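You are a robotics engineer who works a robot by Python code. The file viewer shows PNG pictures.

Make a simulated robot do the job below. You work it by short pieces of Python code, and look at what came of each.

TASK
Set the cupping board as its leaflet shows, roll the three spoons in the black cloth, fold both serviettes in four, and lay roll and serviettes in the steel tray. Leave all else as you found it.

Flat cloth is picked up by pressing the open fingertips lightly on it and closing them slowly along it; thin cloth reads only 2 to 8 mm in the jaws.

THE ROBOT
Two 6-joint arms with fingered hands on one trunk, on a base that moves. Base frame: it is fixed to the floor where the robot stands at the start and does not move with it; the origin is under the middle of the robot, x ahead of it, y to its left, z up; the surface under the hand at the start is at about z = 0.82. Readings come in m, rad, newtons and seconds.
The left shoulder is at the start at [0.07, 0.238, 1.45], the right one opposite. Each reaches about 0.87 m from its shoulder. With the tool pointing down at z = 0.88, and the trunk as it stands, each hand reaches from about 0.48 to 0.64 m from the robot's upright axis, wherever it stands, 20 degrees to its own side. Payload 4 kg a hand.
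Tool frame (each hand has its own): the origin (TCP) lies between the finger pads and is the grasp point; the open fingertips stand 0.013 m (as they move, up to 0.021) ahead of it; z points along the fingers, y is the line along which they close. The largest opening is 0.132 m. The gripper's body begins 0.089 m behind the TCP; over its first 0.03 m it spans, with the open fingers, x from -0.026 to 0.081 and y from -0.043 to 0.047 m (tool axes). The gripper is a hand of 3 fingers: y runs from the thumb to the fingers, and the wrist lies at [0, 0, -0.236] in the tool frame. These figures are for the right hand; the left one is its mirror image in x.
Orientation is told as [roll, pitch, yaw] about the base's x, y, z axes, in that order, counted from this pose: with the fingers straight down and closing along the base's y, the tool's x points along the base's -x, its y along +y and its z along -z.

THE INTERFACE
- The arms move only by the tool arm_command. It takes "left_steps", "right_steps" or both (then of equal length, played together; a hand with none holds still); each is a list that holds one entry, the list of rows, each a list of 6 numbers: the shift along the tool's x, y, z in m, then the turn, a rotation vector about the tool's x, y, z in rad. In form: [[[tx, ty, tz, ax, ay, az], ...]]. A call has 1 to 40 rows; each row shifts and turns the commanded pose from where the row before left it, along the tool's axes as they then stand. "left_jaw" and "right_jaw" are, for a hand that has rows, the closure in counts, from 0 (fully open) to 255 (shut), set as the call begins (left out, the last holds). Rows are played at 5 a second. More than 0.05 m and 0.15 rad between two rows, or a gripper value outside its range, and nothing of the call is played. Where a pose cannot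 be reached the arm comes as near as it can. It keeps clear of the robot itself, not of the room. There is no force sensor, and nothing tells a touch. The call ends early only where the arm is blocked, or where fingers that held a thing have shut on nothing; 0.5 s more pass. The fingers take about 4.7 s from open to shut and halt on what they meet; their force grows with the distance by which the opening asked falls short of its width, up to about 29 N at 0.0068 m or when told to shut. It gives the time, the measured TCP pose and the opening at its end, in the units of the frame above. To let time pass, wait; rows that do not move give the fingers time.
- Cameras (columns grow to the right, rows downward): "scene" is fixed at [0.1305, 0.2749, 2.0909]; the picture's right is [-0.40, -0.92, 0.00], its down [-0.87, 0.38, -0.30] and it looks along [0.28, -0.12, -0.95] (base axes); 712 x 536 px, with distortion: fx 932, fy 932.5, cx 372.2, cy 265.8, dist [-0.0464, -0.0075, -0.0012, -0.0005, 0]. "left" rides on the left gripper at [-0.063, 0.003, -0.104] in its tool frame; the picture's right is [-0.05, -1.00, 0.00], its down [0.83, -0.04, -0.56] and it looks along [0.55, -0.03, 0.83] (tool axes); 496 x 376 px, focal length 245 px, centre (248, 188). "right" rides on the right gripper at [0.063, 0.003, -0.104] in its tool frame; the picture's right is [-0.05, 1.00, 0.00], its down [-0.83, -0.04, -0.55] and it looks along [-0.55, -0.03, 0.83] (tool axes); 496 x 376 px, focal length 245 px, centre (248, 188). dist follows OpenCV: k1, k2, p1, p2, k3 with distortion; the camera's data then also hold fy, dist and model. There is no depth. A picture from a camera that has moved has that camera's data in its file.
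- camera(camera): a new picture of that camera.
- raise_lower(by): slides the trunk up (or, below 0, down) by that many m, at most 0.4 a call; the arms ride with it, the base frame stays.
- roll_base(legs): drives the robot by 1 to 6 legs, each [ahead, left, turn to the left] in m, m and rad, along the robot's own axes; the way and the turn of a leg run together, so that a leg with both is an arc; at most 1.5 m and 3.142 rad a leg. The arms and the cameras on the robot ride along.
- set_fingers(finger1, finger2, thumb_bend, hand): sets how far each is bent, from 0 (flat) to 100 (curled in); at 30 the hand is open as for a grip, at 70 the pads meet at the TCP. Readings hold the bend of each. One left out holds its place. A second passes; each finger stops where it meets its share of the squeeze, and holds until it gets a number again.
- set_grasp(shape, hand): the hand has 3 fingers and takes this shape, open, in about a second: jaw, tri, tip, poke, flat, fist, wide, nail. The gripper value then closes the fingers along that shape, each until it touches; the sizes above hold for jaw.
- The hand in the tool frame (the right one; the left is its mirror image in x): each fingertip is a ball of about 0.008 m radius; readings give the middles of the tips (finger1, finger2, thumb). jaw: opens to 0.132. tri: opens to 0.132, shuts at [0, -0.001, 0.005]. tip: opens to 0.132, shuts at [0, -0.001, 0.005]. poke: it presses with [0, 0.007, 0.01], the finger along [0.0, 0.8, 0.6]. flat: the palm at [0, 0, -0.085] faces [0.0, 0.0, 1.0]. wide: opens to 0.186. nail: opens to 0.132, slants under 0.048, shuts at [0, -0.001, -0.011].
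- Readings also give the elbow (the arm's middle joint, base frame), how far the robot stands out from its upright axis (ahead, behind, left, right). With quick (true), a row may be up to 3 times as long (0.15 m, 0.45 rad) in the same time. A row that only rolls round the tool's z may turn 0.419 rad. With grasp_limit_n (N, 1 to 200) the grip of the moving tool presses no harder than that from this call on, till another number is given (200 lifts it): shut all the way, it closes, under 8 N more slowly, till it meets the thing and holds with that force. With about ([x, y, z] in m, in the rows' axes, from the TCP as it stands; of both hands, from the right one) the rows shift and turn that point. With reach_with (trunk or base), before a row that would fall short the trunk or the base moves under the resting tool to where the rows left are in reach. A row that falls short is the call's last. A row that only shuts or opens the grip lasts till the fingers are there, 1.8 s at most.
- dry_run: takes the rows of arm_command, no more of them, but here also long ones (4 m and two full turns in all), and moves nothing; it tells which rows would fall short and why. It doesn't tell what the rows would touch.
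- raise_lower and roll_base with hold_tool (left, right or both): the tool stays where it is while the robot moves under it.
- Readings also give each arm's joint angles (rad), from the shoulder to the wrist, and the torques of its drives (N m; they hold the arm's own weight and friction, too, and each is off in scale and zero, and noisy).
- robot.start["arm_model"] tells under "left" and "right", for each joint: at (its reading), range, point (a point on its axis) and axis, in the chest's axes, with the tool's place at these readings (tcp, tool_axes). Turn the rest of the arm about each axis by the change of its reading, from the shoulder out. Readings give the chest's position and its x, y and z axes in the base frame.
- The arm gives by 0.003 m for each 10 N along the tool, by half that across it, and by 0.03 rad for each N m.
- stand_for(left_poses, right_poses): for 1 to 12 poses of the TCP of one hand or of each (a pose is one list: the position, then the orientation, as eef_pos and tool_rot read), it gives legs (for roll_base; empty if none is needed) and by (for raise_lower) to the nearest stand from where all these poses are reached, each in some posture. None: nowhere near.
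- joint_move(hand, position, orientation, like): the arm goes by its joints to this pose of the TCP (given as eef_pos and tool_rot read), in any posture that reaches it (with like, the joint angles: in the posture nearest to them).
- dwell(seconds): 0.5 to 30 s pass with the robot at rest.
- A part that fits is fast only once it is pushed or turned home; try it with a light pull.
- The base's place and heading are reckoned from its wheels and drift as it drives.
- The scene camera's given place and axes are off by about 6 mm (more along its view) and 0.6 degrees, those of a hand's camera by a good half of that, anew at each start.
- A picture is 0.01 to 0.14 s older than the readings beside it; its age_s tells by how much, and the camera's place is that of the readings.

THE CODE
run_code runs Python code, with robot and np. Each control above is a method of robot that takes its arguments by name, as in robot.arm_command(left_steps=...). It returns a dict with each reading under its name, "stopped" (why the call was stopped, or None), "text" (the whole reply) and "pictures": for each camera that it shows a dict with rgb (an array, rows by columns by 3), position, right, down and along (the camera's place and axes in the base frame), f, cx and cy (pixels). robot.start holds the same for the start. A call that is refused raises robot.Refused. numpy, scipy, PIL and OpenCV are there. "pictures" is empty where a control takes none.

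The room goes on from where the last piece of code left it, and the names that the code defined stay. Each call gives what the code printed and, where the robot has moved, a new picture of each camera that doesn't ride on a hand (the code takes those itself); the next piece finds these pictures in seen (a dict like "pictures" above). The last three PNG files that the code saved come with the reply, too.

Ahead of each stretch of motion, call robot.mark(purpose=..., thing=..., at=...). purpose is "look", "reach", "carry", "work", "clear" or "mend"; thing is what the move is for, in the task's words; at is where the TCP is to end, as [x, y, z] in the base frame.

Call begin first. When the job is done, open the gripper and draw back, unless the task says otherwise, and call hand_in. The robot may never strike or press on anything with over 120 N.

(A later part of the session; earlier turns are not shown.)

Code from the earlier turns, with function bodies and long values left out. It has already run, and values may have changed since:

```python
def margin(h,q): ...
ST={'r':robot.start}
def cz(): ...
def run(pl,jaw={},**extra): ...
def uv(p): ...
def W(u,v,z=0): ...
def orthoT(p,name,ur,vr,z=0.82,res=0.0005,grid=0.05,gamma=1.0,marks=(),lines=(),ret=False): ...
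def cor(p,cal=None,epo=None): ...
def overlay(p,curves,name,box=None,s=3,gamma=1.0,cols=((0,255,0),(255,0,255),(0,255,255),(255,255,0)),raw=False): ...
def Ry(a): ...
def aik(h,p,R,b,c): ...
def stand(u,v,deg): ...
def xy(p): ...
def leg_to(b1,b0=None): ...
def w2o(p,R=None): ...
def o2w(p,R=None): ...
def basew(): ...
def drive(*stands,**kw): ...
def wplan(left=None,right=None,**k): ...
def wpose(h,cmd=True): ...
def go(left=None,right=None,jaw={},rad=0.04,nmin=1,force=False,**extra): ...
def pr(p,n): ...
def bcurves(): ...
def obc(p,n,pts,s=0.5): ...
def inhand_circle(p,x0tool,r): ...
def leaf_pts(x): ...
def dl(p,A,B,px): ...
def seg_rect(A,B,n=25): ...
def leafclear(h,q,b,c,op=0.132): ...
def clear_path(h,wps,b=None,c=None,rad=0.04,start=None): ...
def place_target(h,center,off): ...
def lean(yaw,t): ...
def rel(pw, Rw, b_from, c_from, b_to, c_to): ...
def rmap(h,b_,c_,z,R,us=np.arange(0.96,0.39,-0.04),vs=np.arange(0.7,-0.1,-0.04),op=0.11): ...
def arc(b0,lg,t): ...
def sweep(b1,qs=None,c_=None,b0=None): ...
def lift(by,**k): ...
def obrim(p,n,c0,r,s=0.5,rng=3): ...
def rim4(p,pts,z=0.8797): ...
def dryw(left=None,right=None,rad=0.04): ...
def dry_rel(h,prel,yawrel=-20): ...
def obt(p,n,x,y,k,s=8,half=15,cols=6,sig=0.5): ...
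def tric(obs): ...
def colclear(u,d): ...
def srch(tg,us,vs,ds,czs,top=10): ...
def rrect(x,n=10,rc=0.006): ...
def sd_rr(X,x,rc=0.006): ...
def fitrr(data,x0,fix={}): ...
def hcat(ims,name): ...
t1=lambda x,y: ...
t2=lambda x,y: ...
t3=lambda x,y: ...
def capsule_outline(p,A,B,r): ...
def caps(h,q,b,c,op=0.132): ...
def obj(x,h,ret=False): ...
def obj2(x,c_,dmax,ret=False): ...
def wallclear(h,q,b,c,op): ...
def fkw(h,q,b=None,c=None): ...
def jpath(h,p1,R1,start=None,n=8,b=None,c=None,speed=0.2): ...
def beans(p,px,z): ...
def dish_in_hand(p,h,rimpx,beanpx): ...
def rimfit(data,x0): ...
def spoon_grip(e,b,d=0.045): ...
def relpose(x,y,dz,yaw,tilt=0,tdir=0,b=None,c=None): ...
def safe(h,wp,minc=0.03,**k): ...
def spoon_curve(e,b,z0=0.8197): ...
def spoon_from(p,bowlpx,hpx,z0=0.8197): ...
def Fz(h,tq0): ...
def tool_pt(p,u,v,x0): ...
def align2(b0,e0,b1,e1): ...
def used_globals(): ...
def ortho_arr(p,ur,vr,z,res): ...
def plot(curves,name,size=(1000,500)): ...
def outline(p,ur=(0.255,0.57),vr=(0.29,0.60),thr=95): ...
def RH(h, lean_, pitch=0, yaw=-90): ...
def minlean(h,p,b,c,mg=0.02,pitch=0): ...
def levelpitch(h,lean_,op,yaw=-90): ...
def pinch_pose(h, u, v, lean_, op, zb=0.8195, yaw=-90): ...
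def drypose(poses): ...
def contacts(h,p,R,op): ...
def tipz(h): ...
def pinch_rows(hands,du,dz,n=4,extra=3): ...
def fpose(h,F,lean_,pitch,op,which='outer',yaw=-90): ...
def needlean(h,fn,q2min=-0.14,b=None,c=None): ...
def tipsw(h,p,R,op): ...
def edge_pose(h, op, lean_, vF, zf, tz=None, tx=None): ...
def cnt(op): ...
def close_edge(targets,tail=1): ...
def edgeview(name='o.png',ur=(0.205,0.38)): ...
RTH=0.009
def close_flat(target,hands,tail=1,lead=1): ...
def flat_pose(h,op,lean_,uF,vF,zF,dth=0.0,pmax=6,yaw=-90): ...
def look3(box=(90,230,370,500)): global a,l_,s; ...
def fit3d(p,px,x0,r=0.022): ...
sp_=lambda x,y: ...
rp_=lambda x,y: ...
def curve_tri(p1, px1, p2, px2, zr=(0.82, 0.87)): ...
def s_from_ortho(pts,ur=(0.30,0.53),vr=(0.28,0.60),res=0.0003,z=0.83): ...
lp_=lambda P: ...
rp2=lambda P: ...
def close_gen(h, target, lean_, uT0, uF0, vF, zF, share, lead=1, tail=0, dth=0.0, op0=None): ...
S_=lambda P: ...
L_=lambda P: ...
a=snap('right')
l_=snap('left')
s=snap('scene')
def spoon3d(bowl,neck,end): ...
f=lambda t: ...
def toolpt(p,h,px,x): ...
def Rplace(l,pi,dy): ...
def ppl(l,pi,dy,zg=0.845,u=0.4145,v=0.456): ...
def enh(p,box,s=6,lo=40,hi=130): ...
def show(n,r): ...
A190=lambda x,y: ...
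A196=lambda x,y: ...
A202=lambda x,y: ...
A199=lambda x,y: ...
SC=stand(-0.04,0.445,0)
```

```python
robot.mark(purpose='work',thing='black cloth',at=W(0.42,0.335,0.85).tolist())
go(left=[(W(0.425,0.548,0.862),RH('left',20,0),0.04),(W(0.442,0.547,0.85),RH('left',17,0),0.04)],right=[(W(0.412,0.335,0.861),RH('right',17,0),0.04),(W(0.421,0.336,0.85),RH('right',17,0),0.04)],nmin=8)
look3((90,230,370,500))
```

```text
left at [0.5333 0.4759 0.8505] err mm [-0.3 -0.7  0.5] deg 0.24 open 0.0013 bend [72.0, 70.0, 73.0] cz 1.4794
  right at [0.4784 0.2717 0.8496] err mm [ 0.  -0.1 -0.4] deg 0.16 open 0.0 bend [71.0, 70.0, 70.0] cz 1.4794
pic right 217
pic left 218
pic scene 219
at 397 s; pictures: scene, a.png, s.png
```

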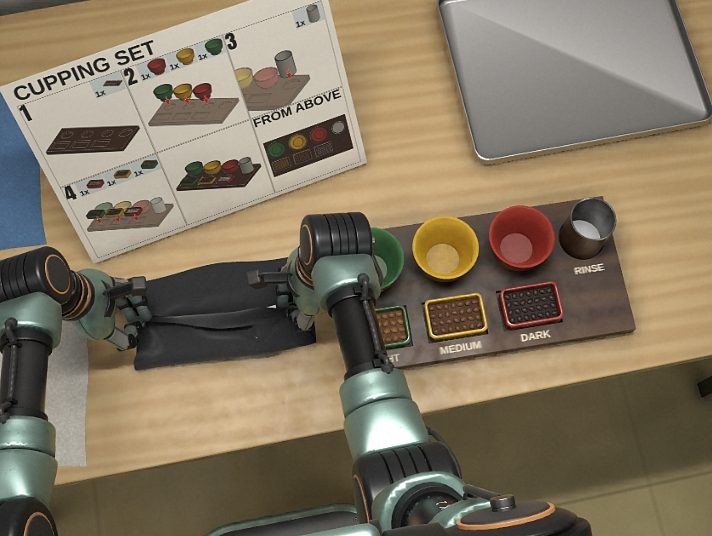

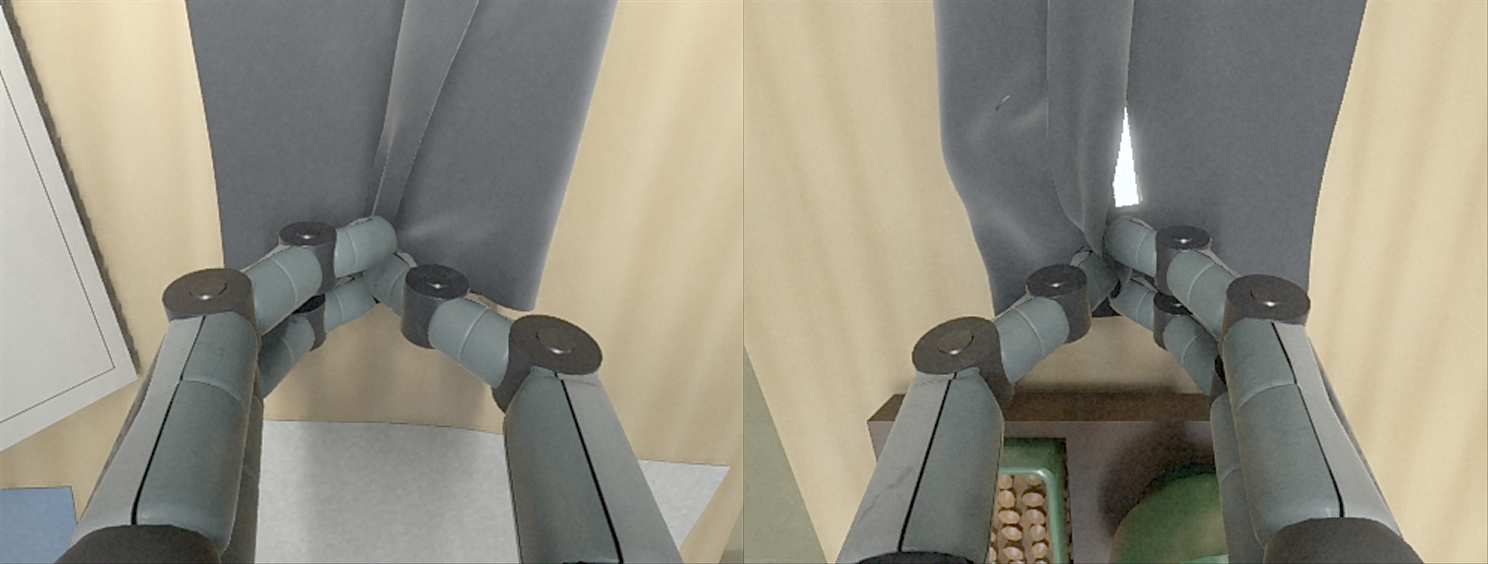

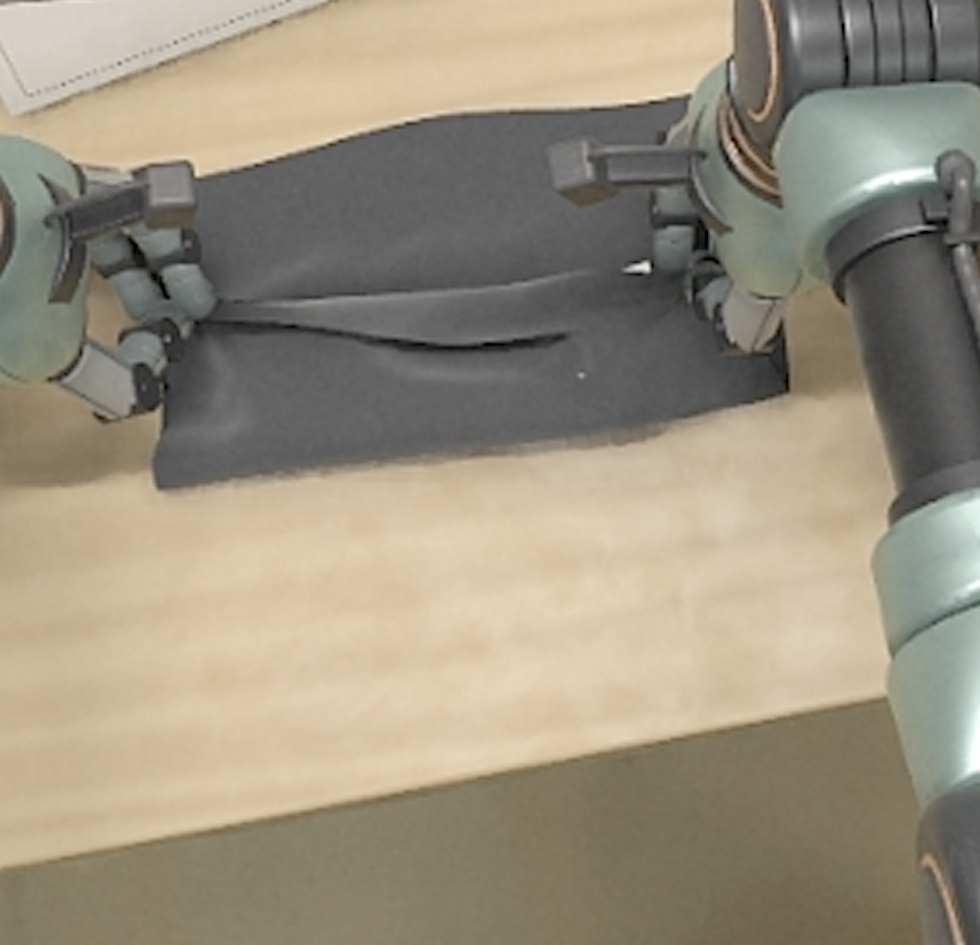

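```python
pl={}
for h,(u_,v_,z_) in (('left',(0.456,0.547,0.846)),('right',(0.434,0.336,0.848))):
    p0,R0_=wpose(h,True) if False else wpose(h)
    pl[h]=[w2o(p0+(W(u_,v_,z_)-p0)*min(1,k/5),RH(h,17,0)) for k in range(1,7)]
robot.mark(purpose='clear',thing='black cloth',at=W(0.434,0.336,0.848).tolist())
run(pl,{'left':cnt(0.026),'right':cnt(0.026)})
look3((90,230,370,500))
```

```text
left at [0.5476 0.4738 0.8459] err mm [ 0.2 -0.5 -0.1] deg 0.29 open 0.0257 bend [62.0, 62.0, 62.0] cz 1.4794
  right at [0.491  0.2694 0.8479] err mm [-0.2 -0.3 -0.1] deg 0.16 open 0.0255 bend [62.0, 62.0, 62.0] cz 1.4794
pic right 220
pic left 221
pic scene 222
at 399 s; pictures: scene, a.png, s.png
```

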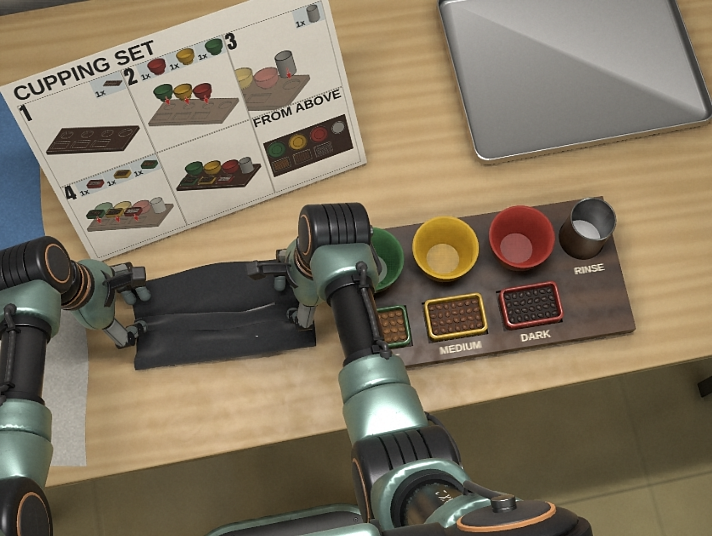

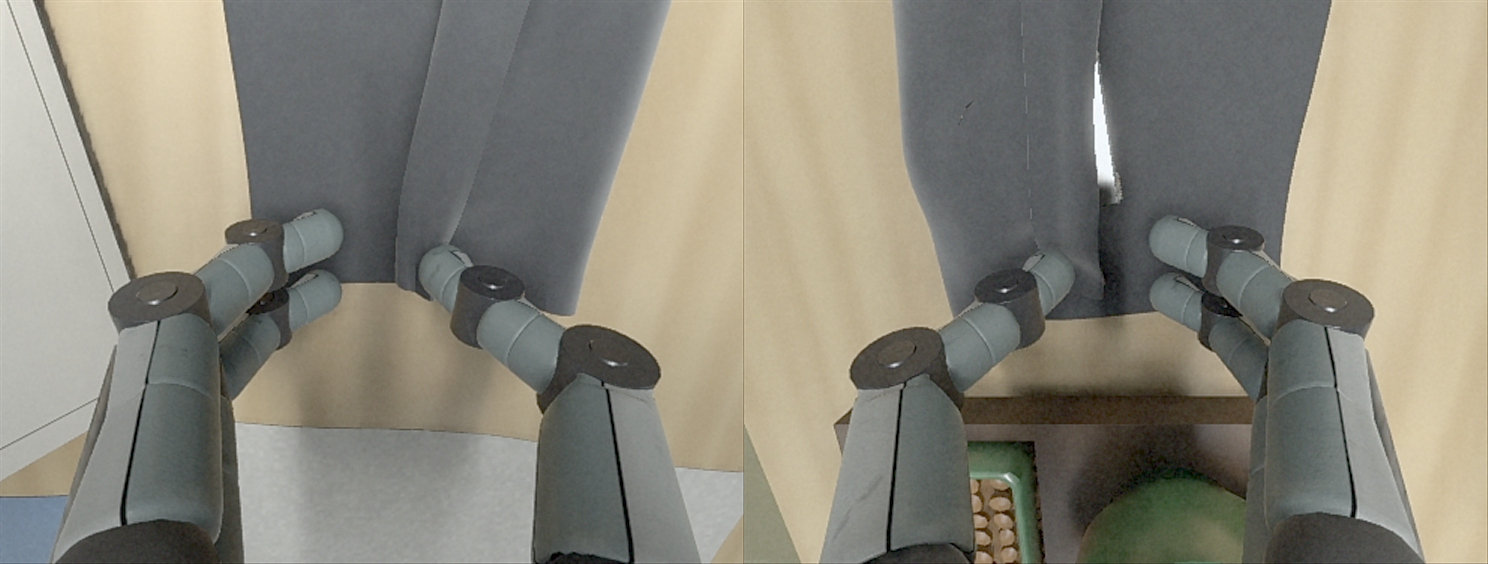

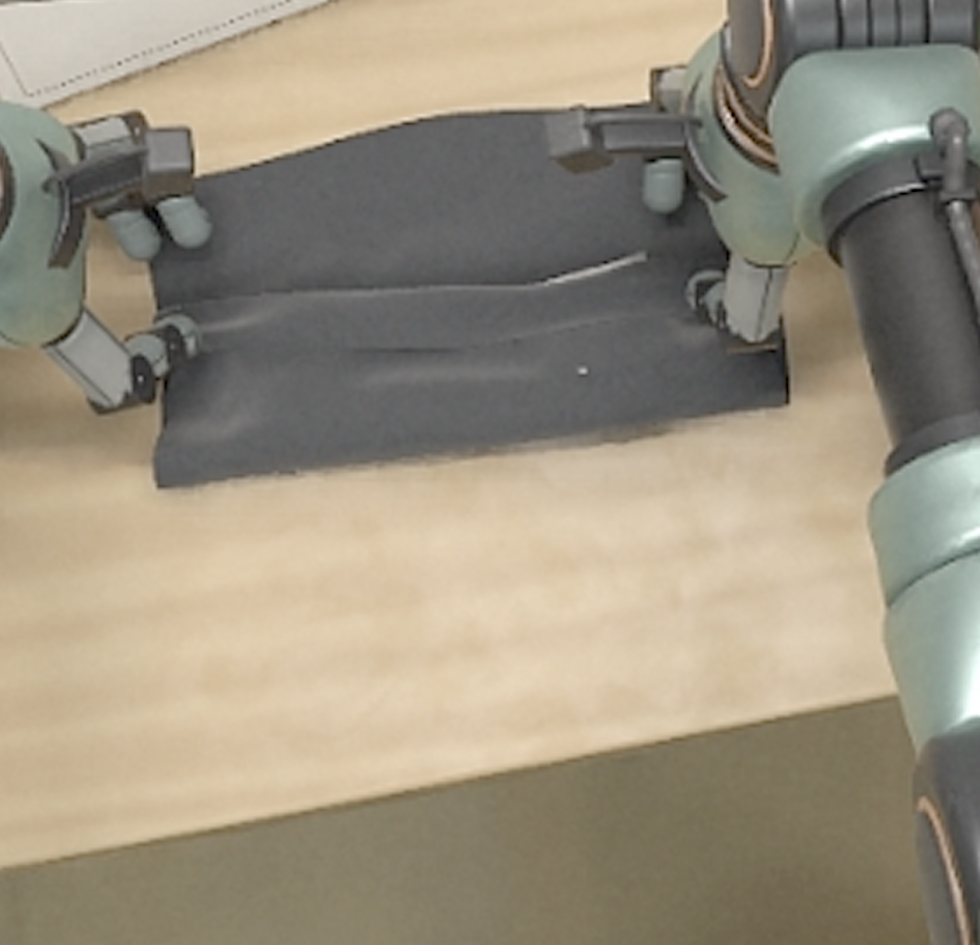

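```python
im=orthoT(cor(s),None,(0.33,0.54),(0.29,0.60),z=0.833,res=0.00025,grid=0.01,gamma=0.5); im.save('s.png')
i1=orthoT(cor(l_),None,(0.34,0.52),(0.44,0.58),z=0.833,res=0.0002,grid=0.01,gamma=0.5)
i2=orthoT(cor(a),None,(0.34,0.52),(0.30,0.44),z=0.833,res=0.0002,grid=0.01,gamma=0.5)
hcat([i1,i2],'a.png')
enh(s,(125,270,325,380),7,20,80).save('b.png')
```

```text
at 399 s; pictures: s.png, a.png, b.png
```

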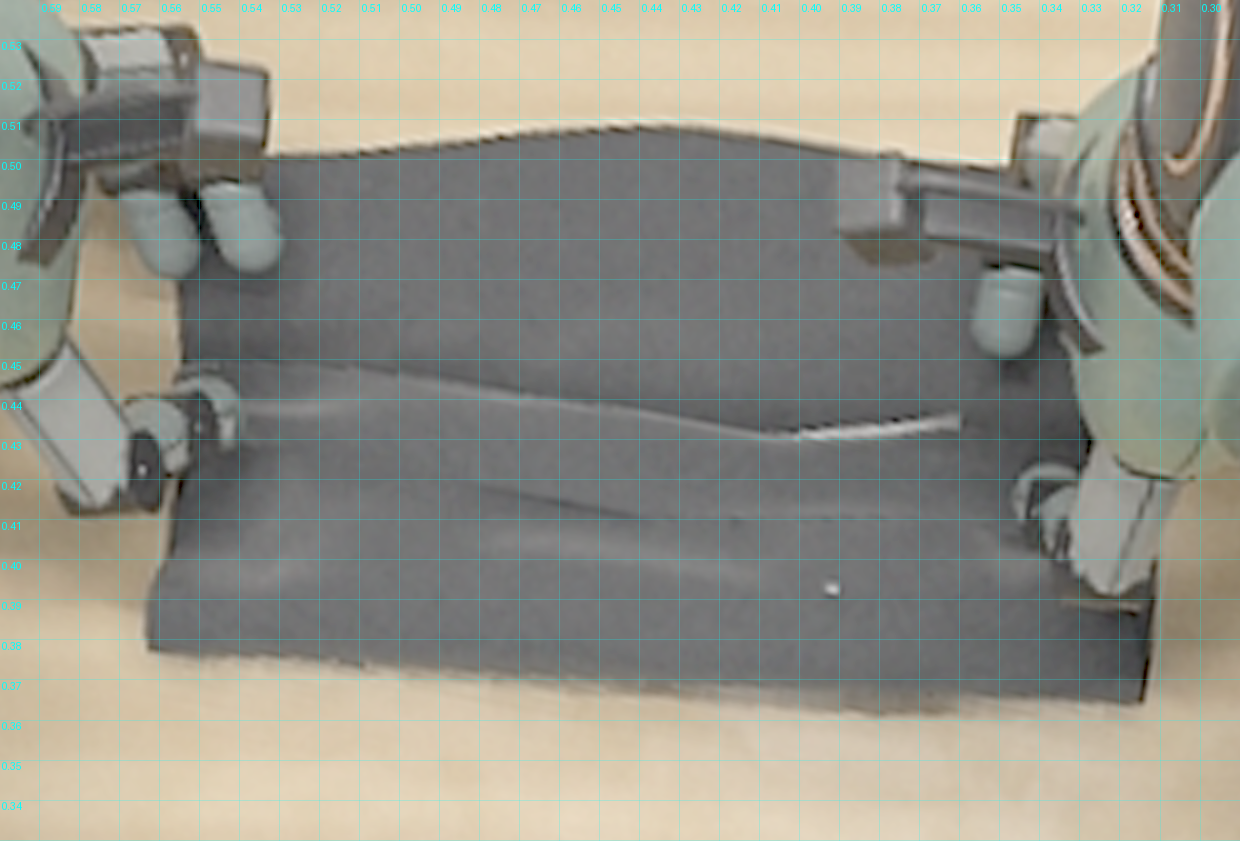

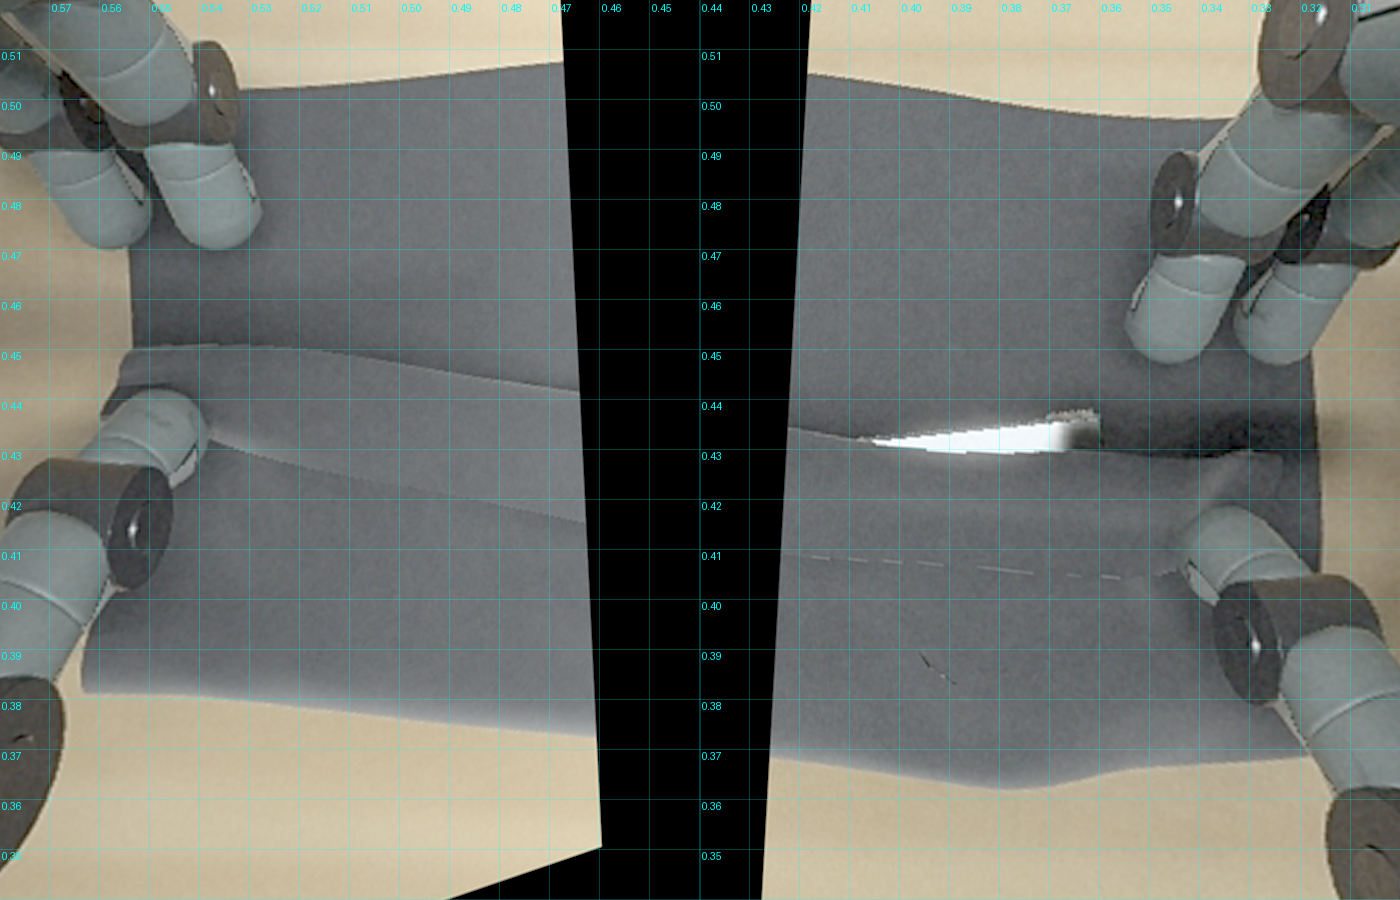

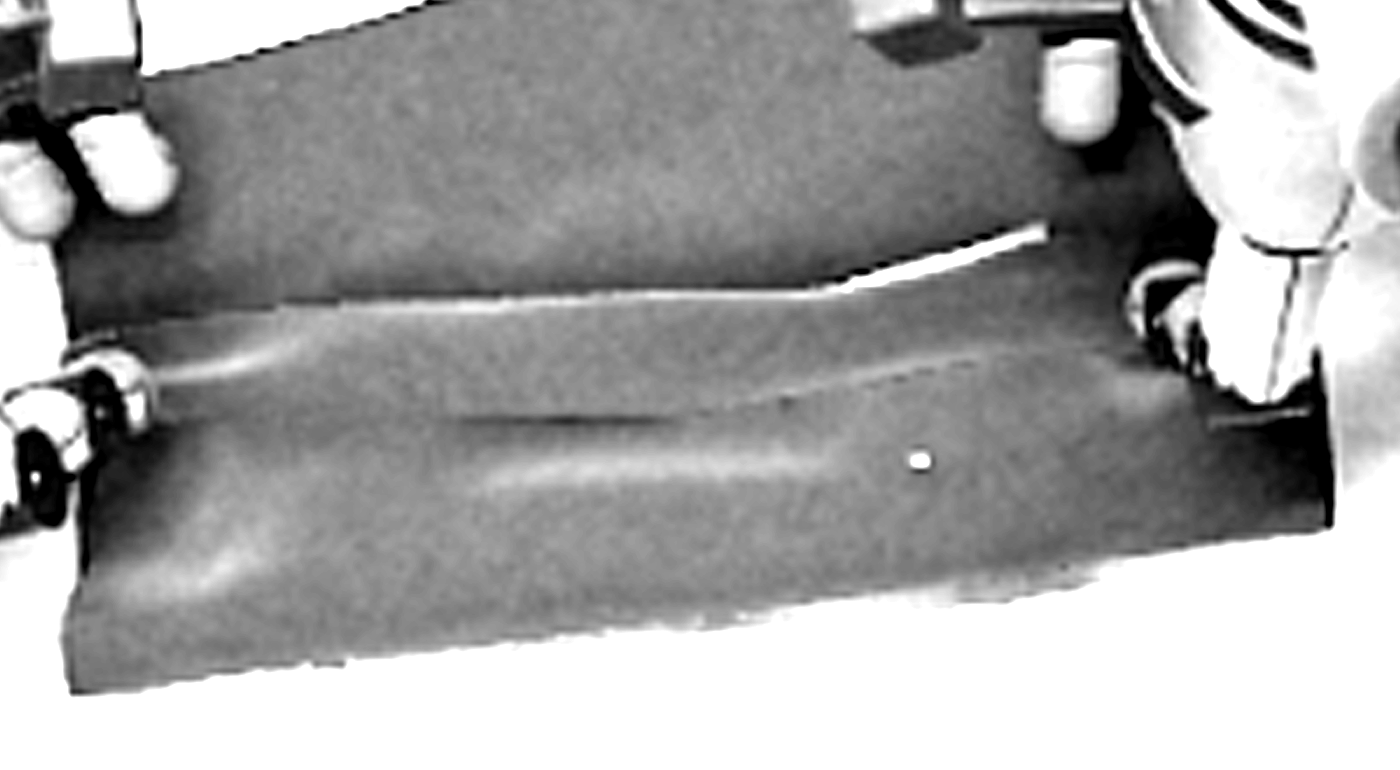

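```python
def thumb_pose(h,op,l,pi,u,v,zc):
    R=RH(h,l,pi); T=tipsw(h,np.zeros(3),R,op); return W(u,v,zc)-T[2],R
def tipsnow(h):
    pw,Rw=wpose(h); return [(*uv(pw+Rw@np.array(t)).round(4),round((pw+Rw@np.array(t))[2],4)) for t in ST['r'][h+'_fingertips']]
for h in ('left','right'): print(h,np.array(tipsnow(h)))
print(RTH)
TL=thumb_pose('left',0.026,18,-8,0.431,0.544,0.8335); TR=thumb_pose('right',0.026,17.5,-8,0.405,0.335,0.8335)
drypose({'left':[TL],'right':[TR]})
for h,T_ in (('left',TL),('right',TR)): print(aik(h,*T_,basew(),cz()).round(2))
robot.mark(purpose='work',thing='black cloth',at=TR[0].tolist())
go(left=[(*TL,0.03)],right=[(*TR,0.03)],nmin=4)
look3((90,230,370,500))
for h in ('left','right'): print(h,np.array(tipsnow(h)))
hcat([enh(l_,(200,60,420,260),3.5,30,130),enh(a,(90,60,310,260),3.5,30,130)],'b.png')
```

```text
left [[0.4771 0.5332 0.8448]
 [0.4769 0.5561 0.838 ]
 [0.4347 0.5449 0.8423]]
right [[0.455  0.3493 0.8468]
 [0.4544 0.3262 0.84  ]
 [0.4105 0.3373 0.8446]]
0.009
[ 0.2  -0.13  0.    1.09  0.2  -1.16 -0.07]
[ 0.11 -0.12  0.    1.21  0.2  -1.2  -0.08]
  left at [0.5432 0.4726 0.8407] err mm [-0.2 -0.6  0.2] deg 0.12 open 0.0257 bend [62.0, 62.0, 62.0] cz 1.4795
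  right at [0.4831 0.2692 0.84  ] err mm [-0.1  0.4 -0.5] deg 0.27 open 0.0255 bend [62.0, 62.0, 62.0] cz 1.4795
pic right 223
pic left 224
pic scene 225
left [[0.4733 0.5315 0.8425]
 [0.4741 0.5542 0.8354]
 [0.4316 0.5432 0.834 ]]
right [[0.4472 0.3471 0.8424]
 [0.4476 0.324  0.8354]
 [0.4034 0.3351 0.8339]]
at 400 s; pictures: scene, a.png, s.png, b.png
```

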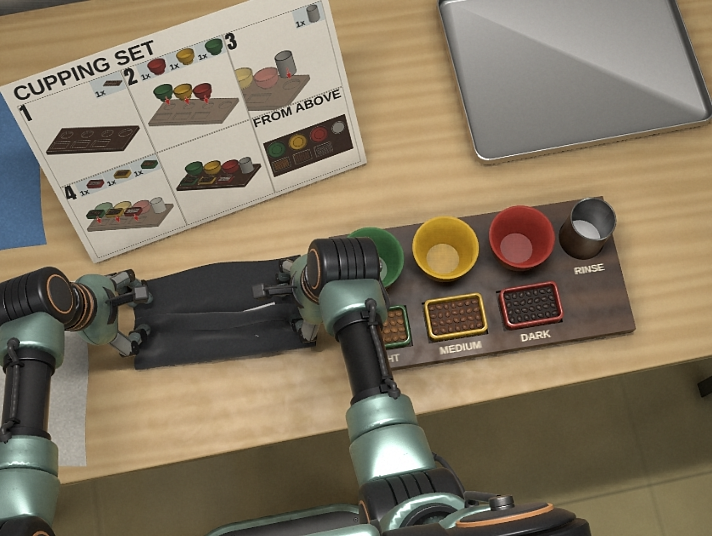

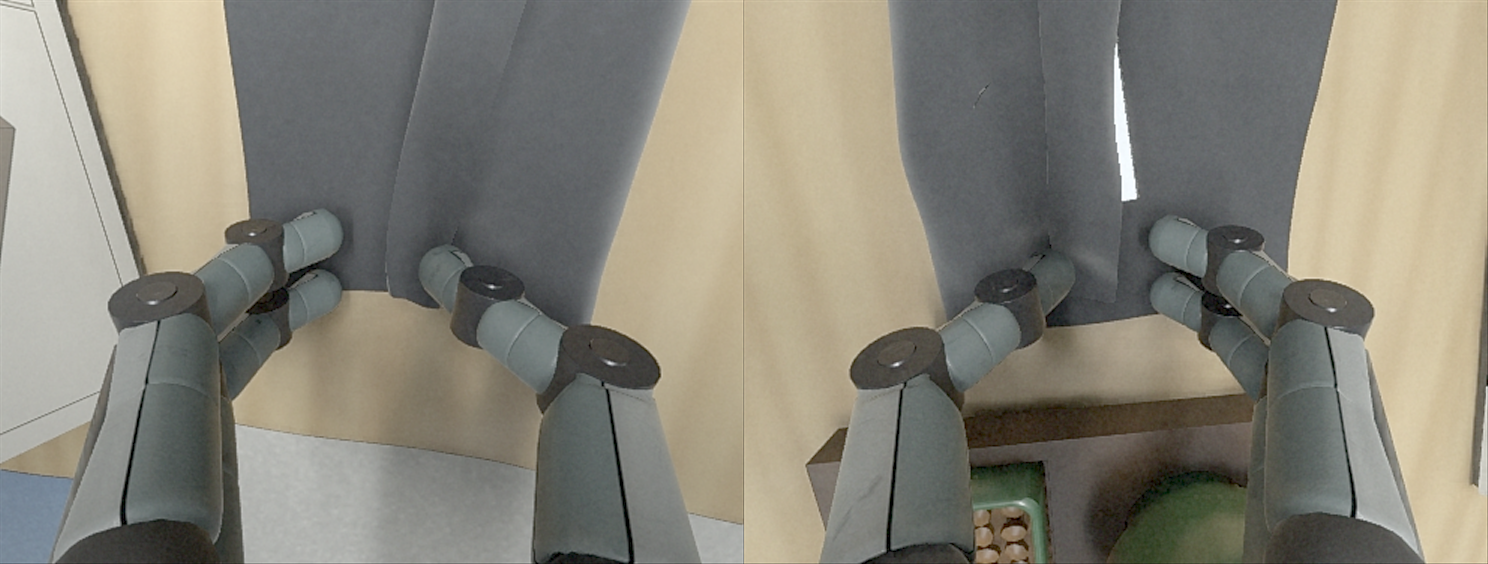

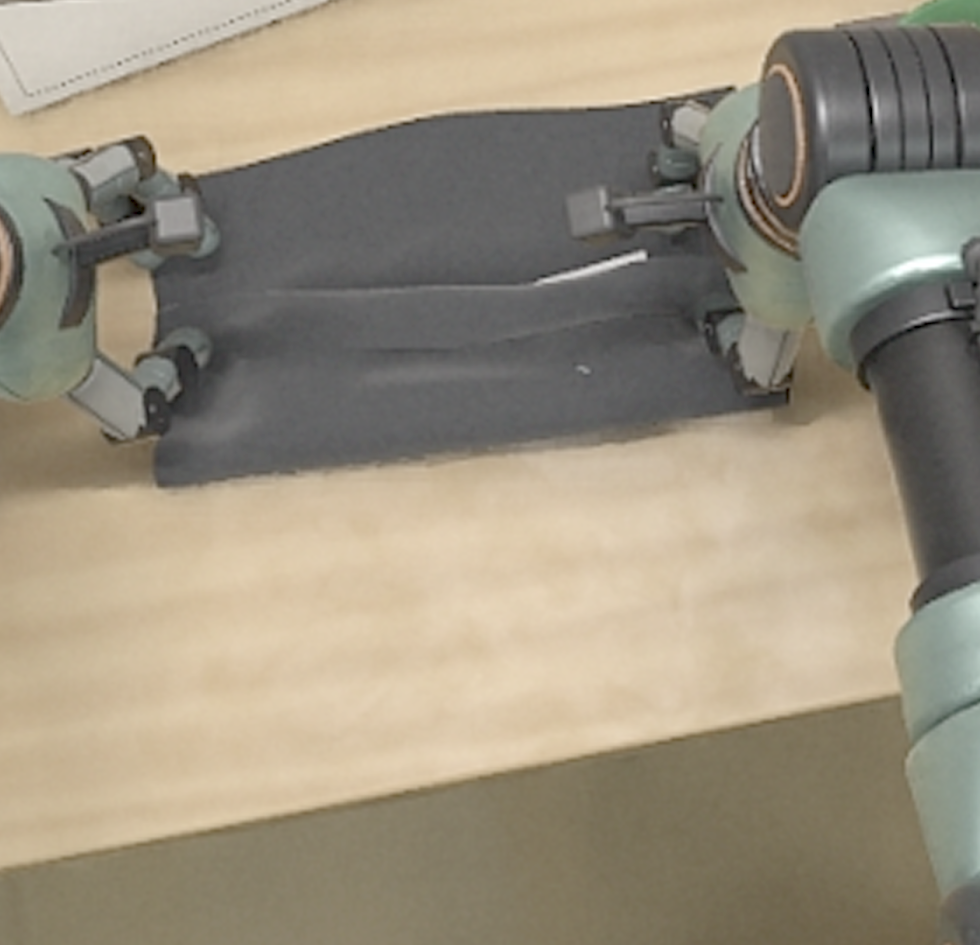

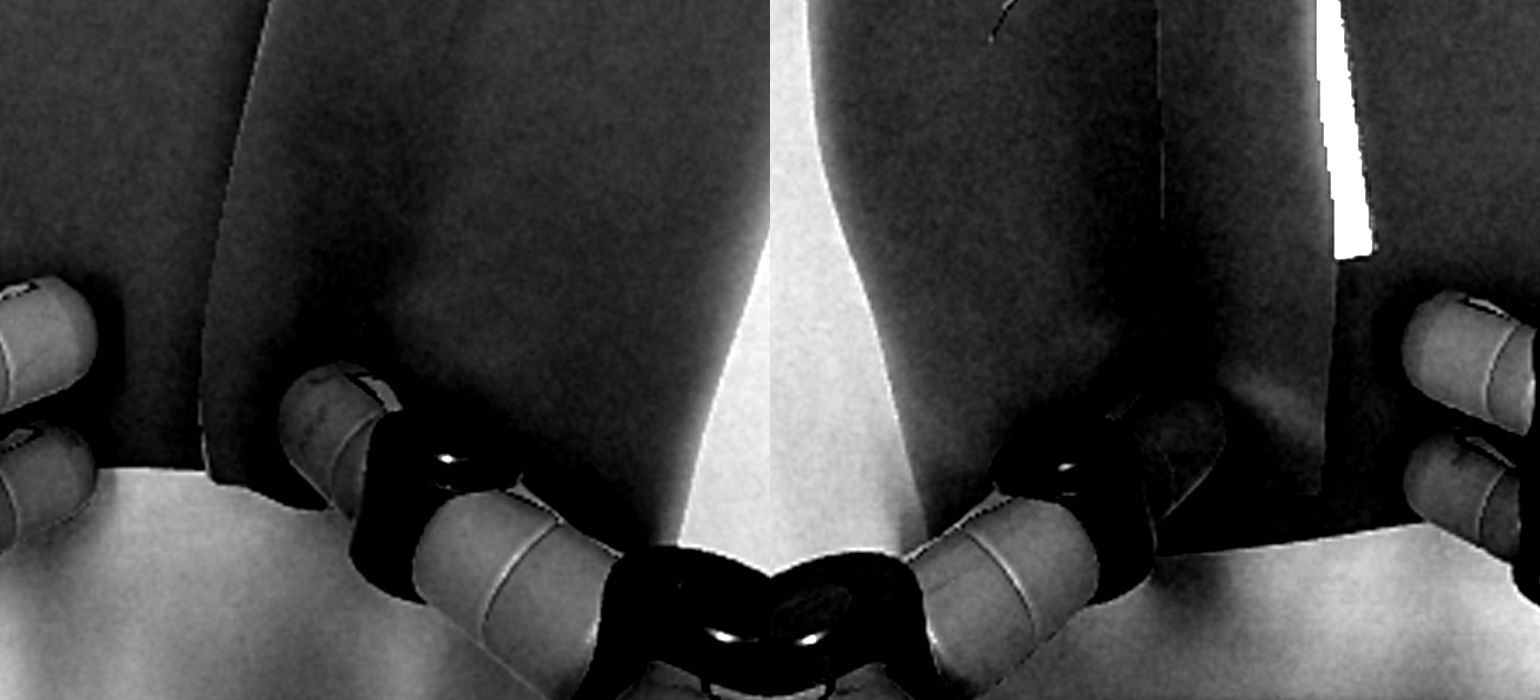

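```python
TL=thumb_pose('left',0.026,17,-8,0.455,0.545,0.8322); TR=thumb_pose('right',0.026,16.5,-8,0.428,0.334,0.8322)
TL0=thumb_pose('left',0.026,18,-8,0.434,0.544,0.8325); TR0=thumb_pose('right',0.026,17.5,-8,0.407,0.335,0.8325)
safe('left',[(*TL,0.03)],0.01,op=0.026)
robot.mark(purpose='work',thing='black cloth',at=TR[0].tolist())
go(left=[(*TL0,0.02),(*TL,0.025)],right=[(*TR0,0.02),(*TR,0.025)],nmin=6,rad=0.002)
look3((90,230,370,500))
for h in ('left','right'): print(h,np.array(tipsnow(h)))
hcat([enh(l_,(200,60,420,260),3.5,30,130),enh(a,(90,60,310,260),3.5,30,130)],'b.png')
```

```text
left rows 5 margin 0.05 leaflet (0.028, 'f1', [0.476, 0.546])
  left at [0.5671 0.4703 0.8397] err mm [-0.2  0.1  0.5] deg 0.25 open 0.0253 bend [62.0, 62.0, 62.0] cz 1.4794
  right at [0.5056 0.2649 0.8392] err mm [-0.1  0.8 -0. ] deg 0.33 open 0.0255 bend [62.0, 62.0, 62.0] cz 1.4794
pic right 226
pic left 227
pic scene 228
left [[0.4973 0.5325 0.841 ]
 [0.498  0.5553 0.8342]
 [0.4558 0.5455 0.8329]]
right [[0.4702 0.3461 0.8409]
 [0.4705 0.323  0.8342]
 [0.4264 0.3341 0.8326]]
at 402 s; pictures: scene, a.png, s.png, b.png
```

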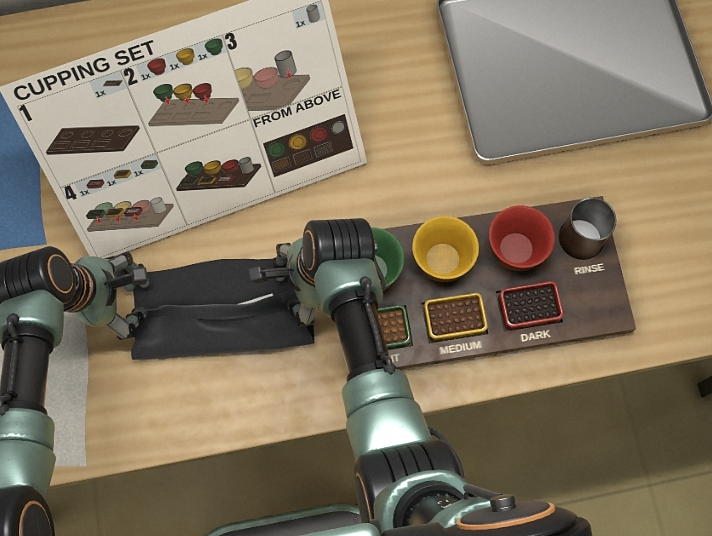

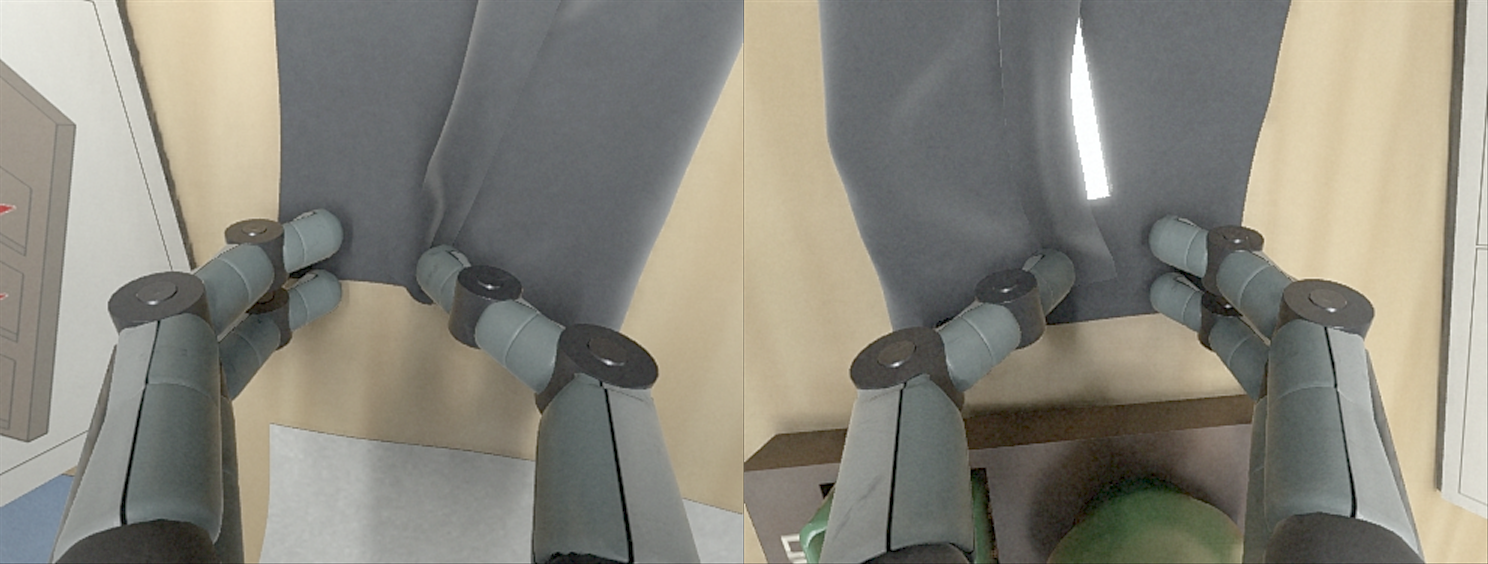

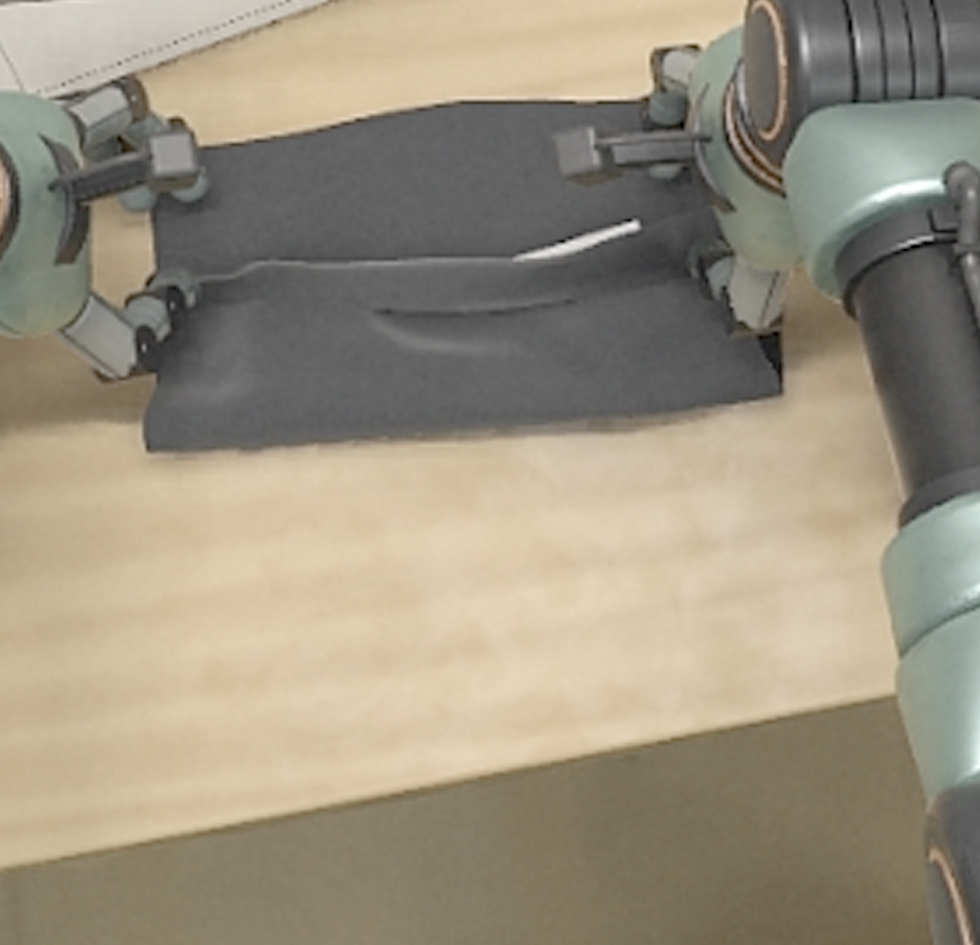

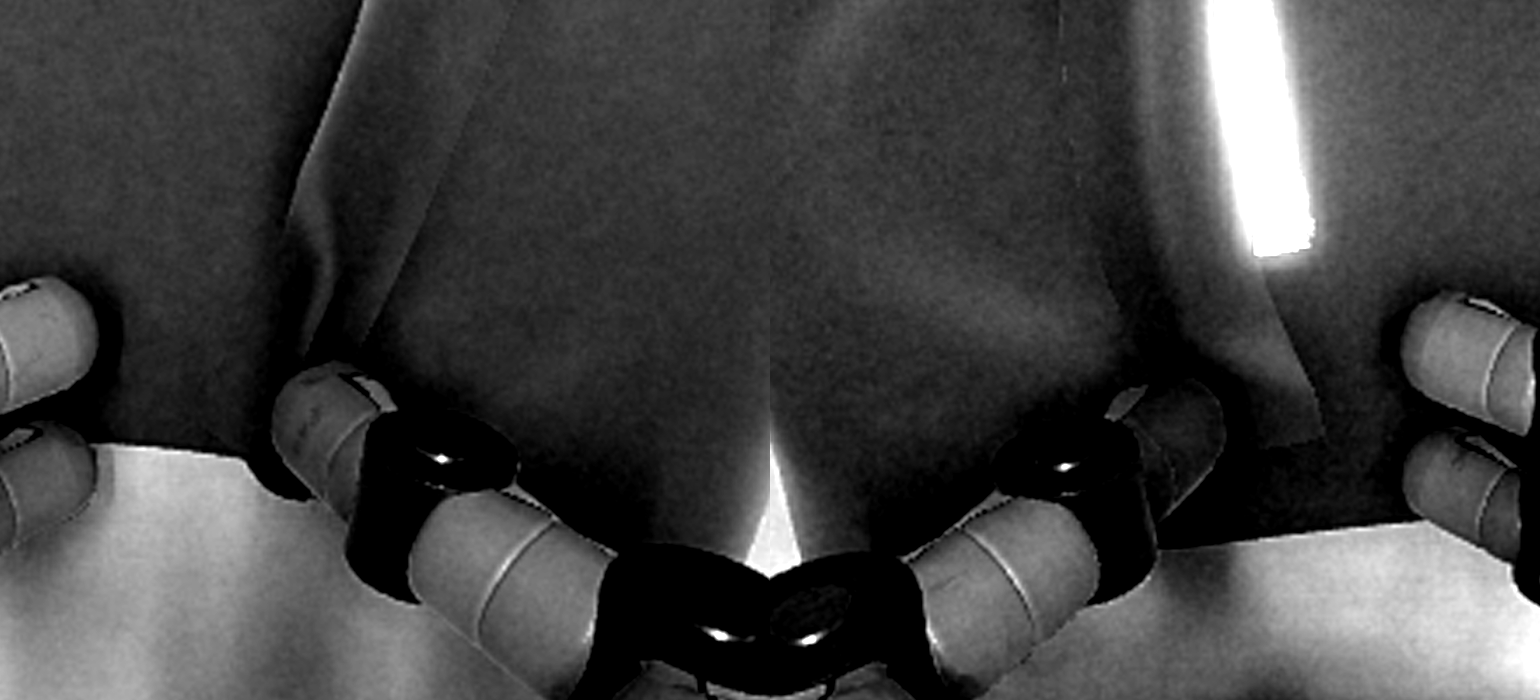

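```python
def views(ur=(0.33,0.54),z=0.833):
    orthoT(cor(s),'s.png',ur,(0.29,0.60),z=z,res=0.00025,grid=0.01,gamma=0.5)
    i1=orthoT(cor(l_),None,ur,(0.44,0.58),z=z,res=0.0002,grid=0.01,gamma=0.5)
    i2=orthoT(cor(a),None,ur,(0.30,0.44),z=z,res=0.0002,grid=0.01,gamma=0.5)
    hcat([i1,i2],'a.png')
views()
enh(s,(125,250,325,380),7,20,80).save('b.png')
```

```text
at 402 s; pictures: s.png, a.png, b.png
```

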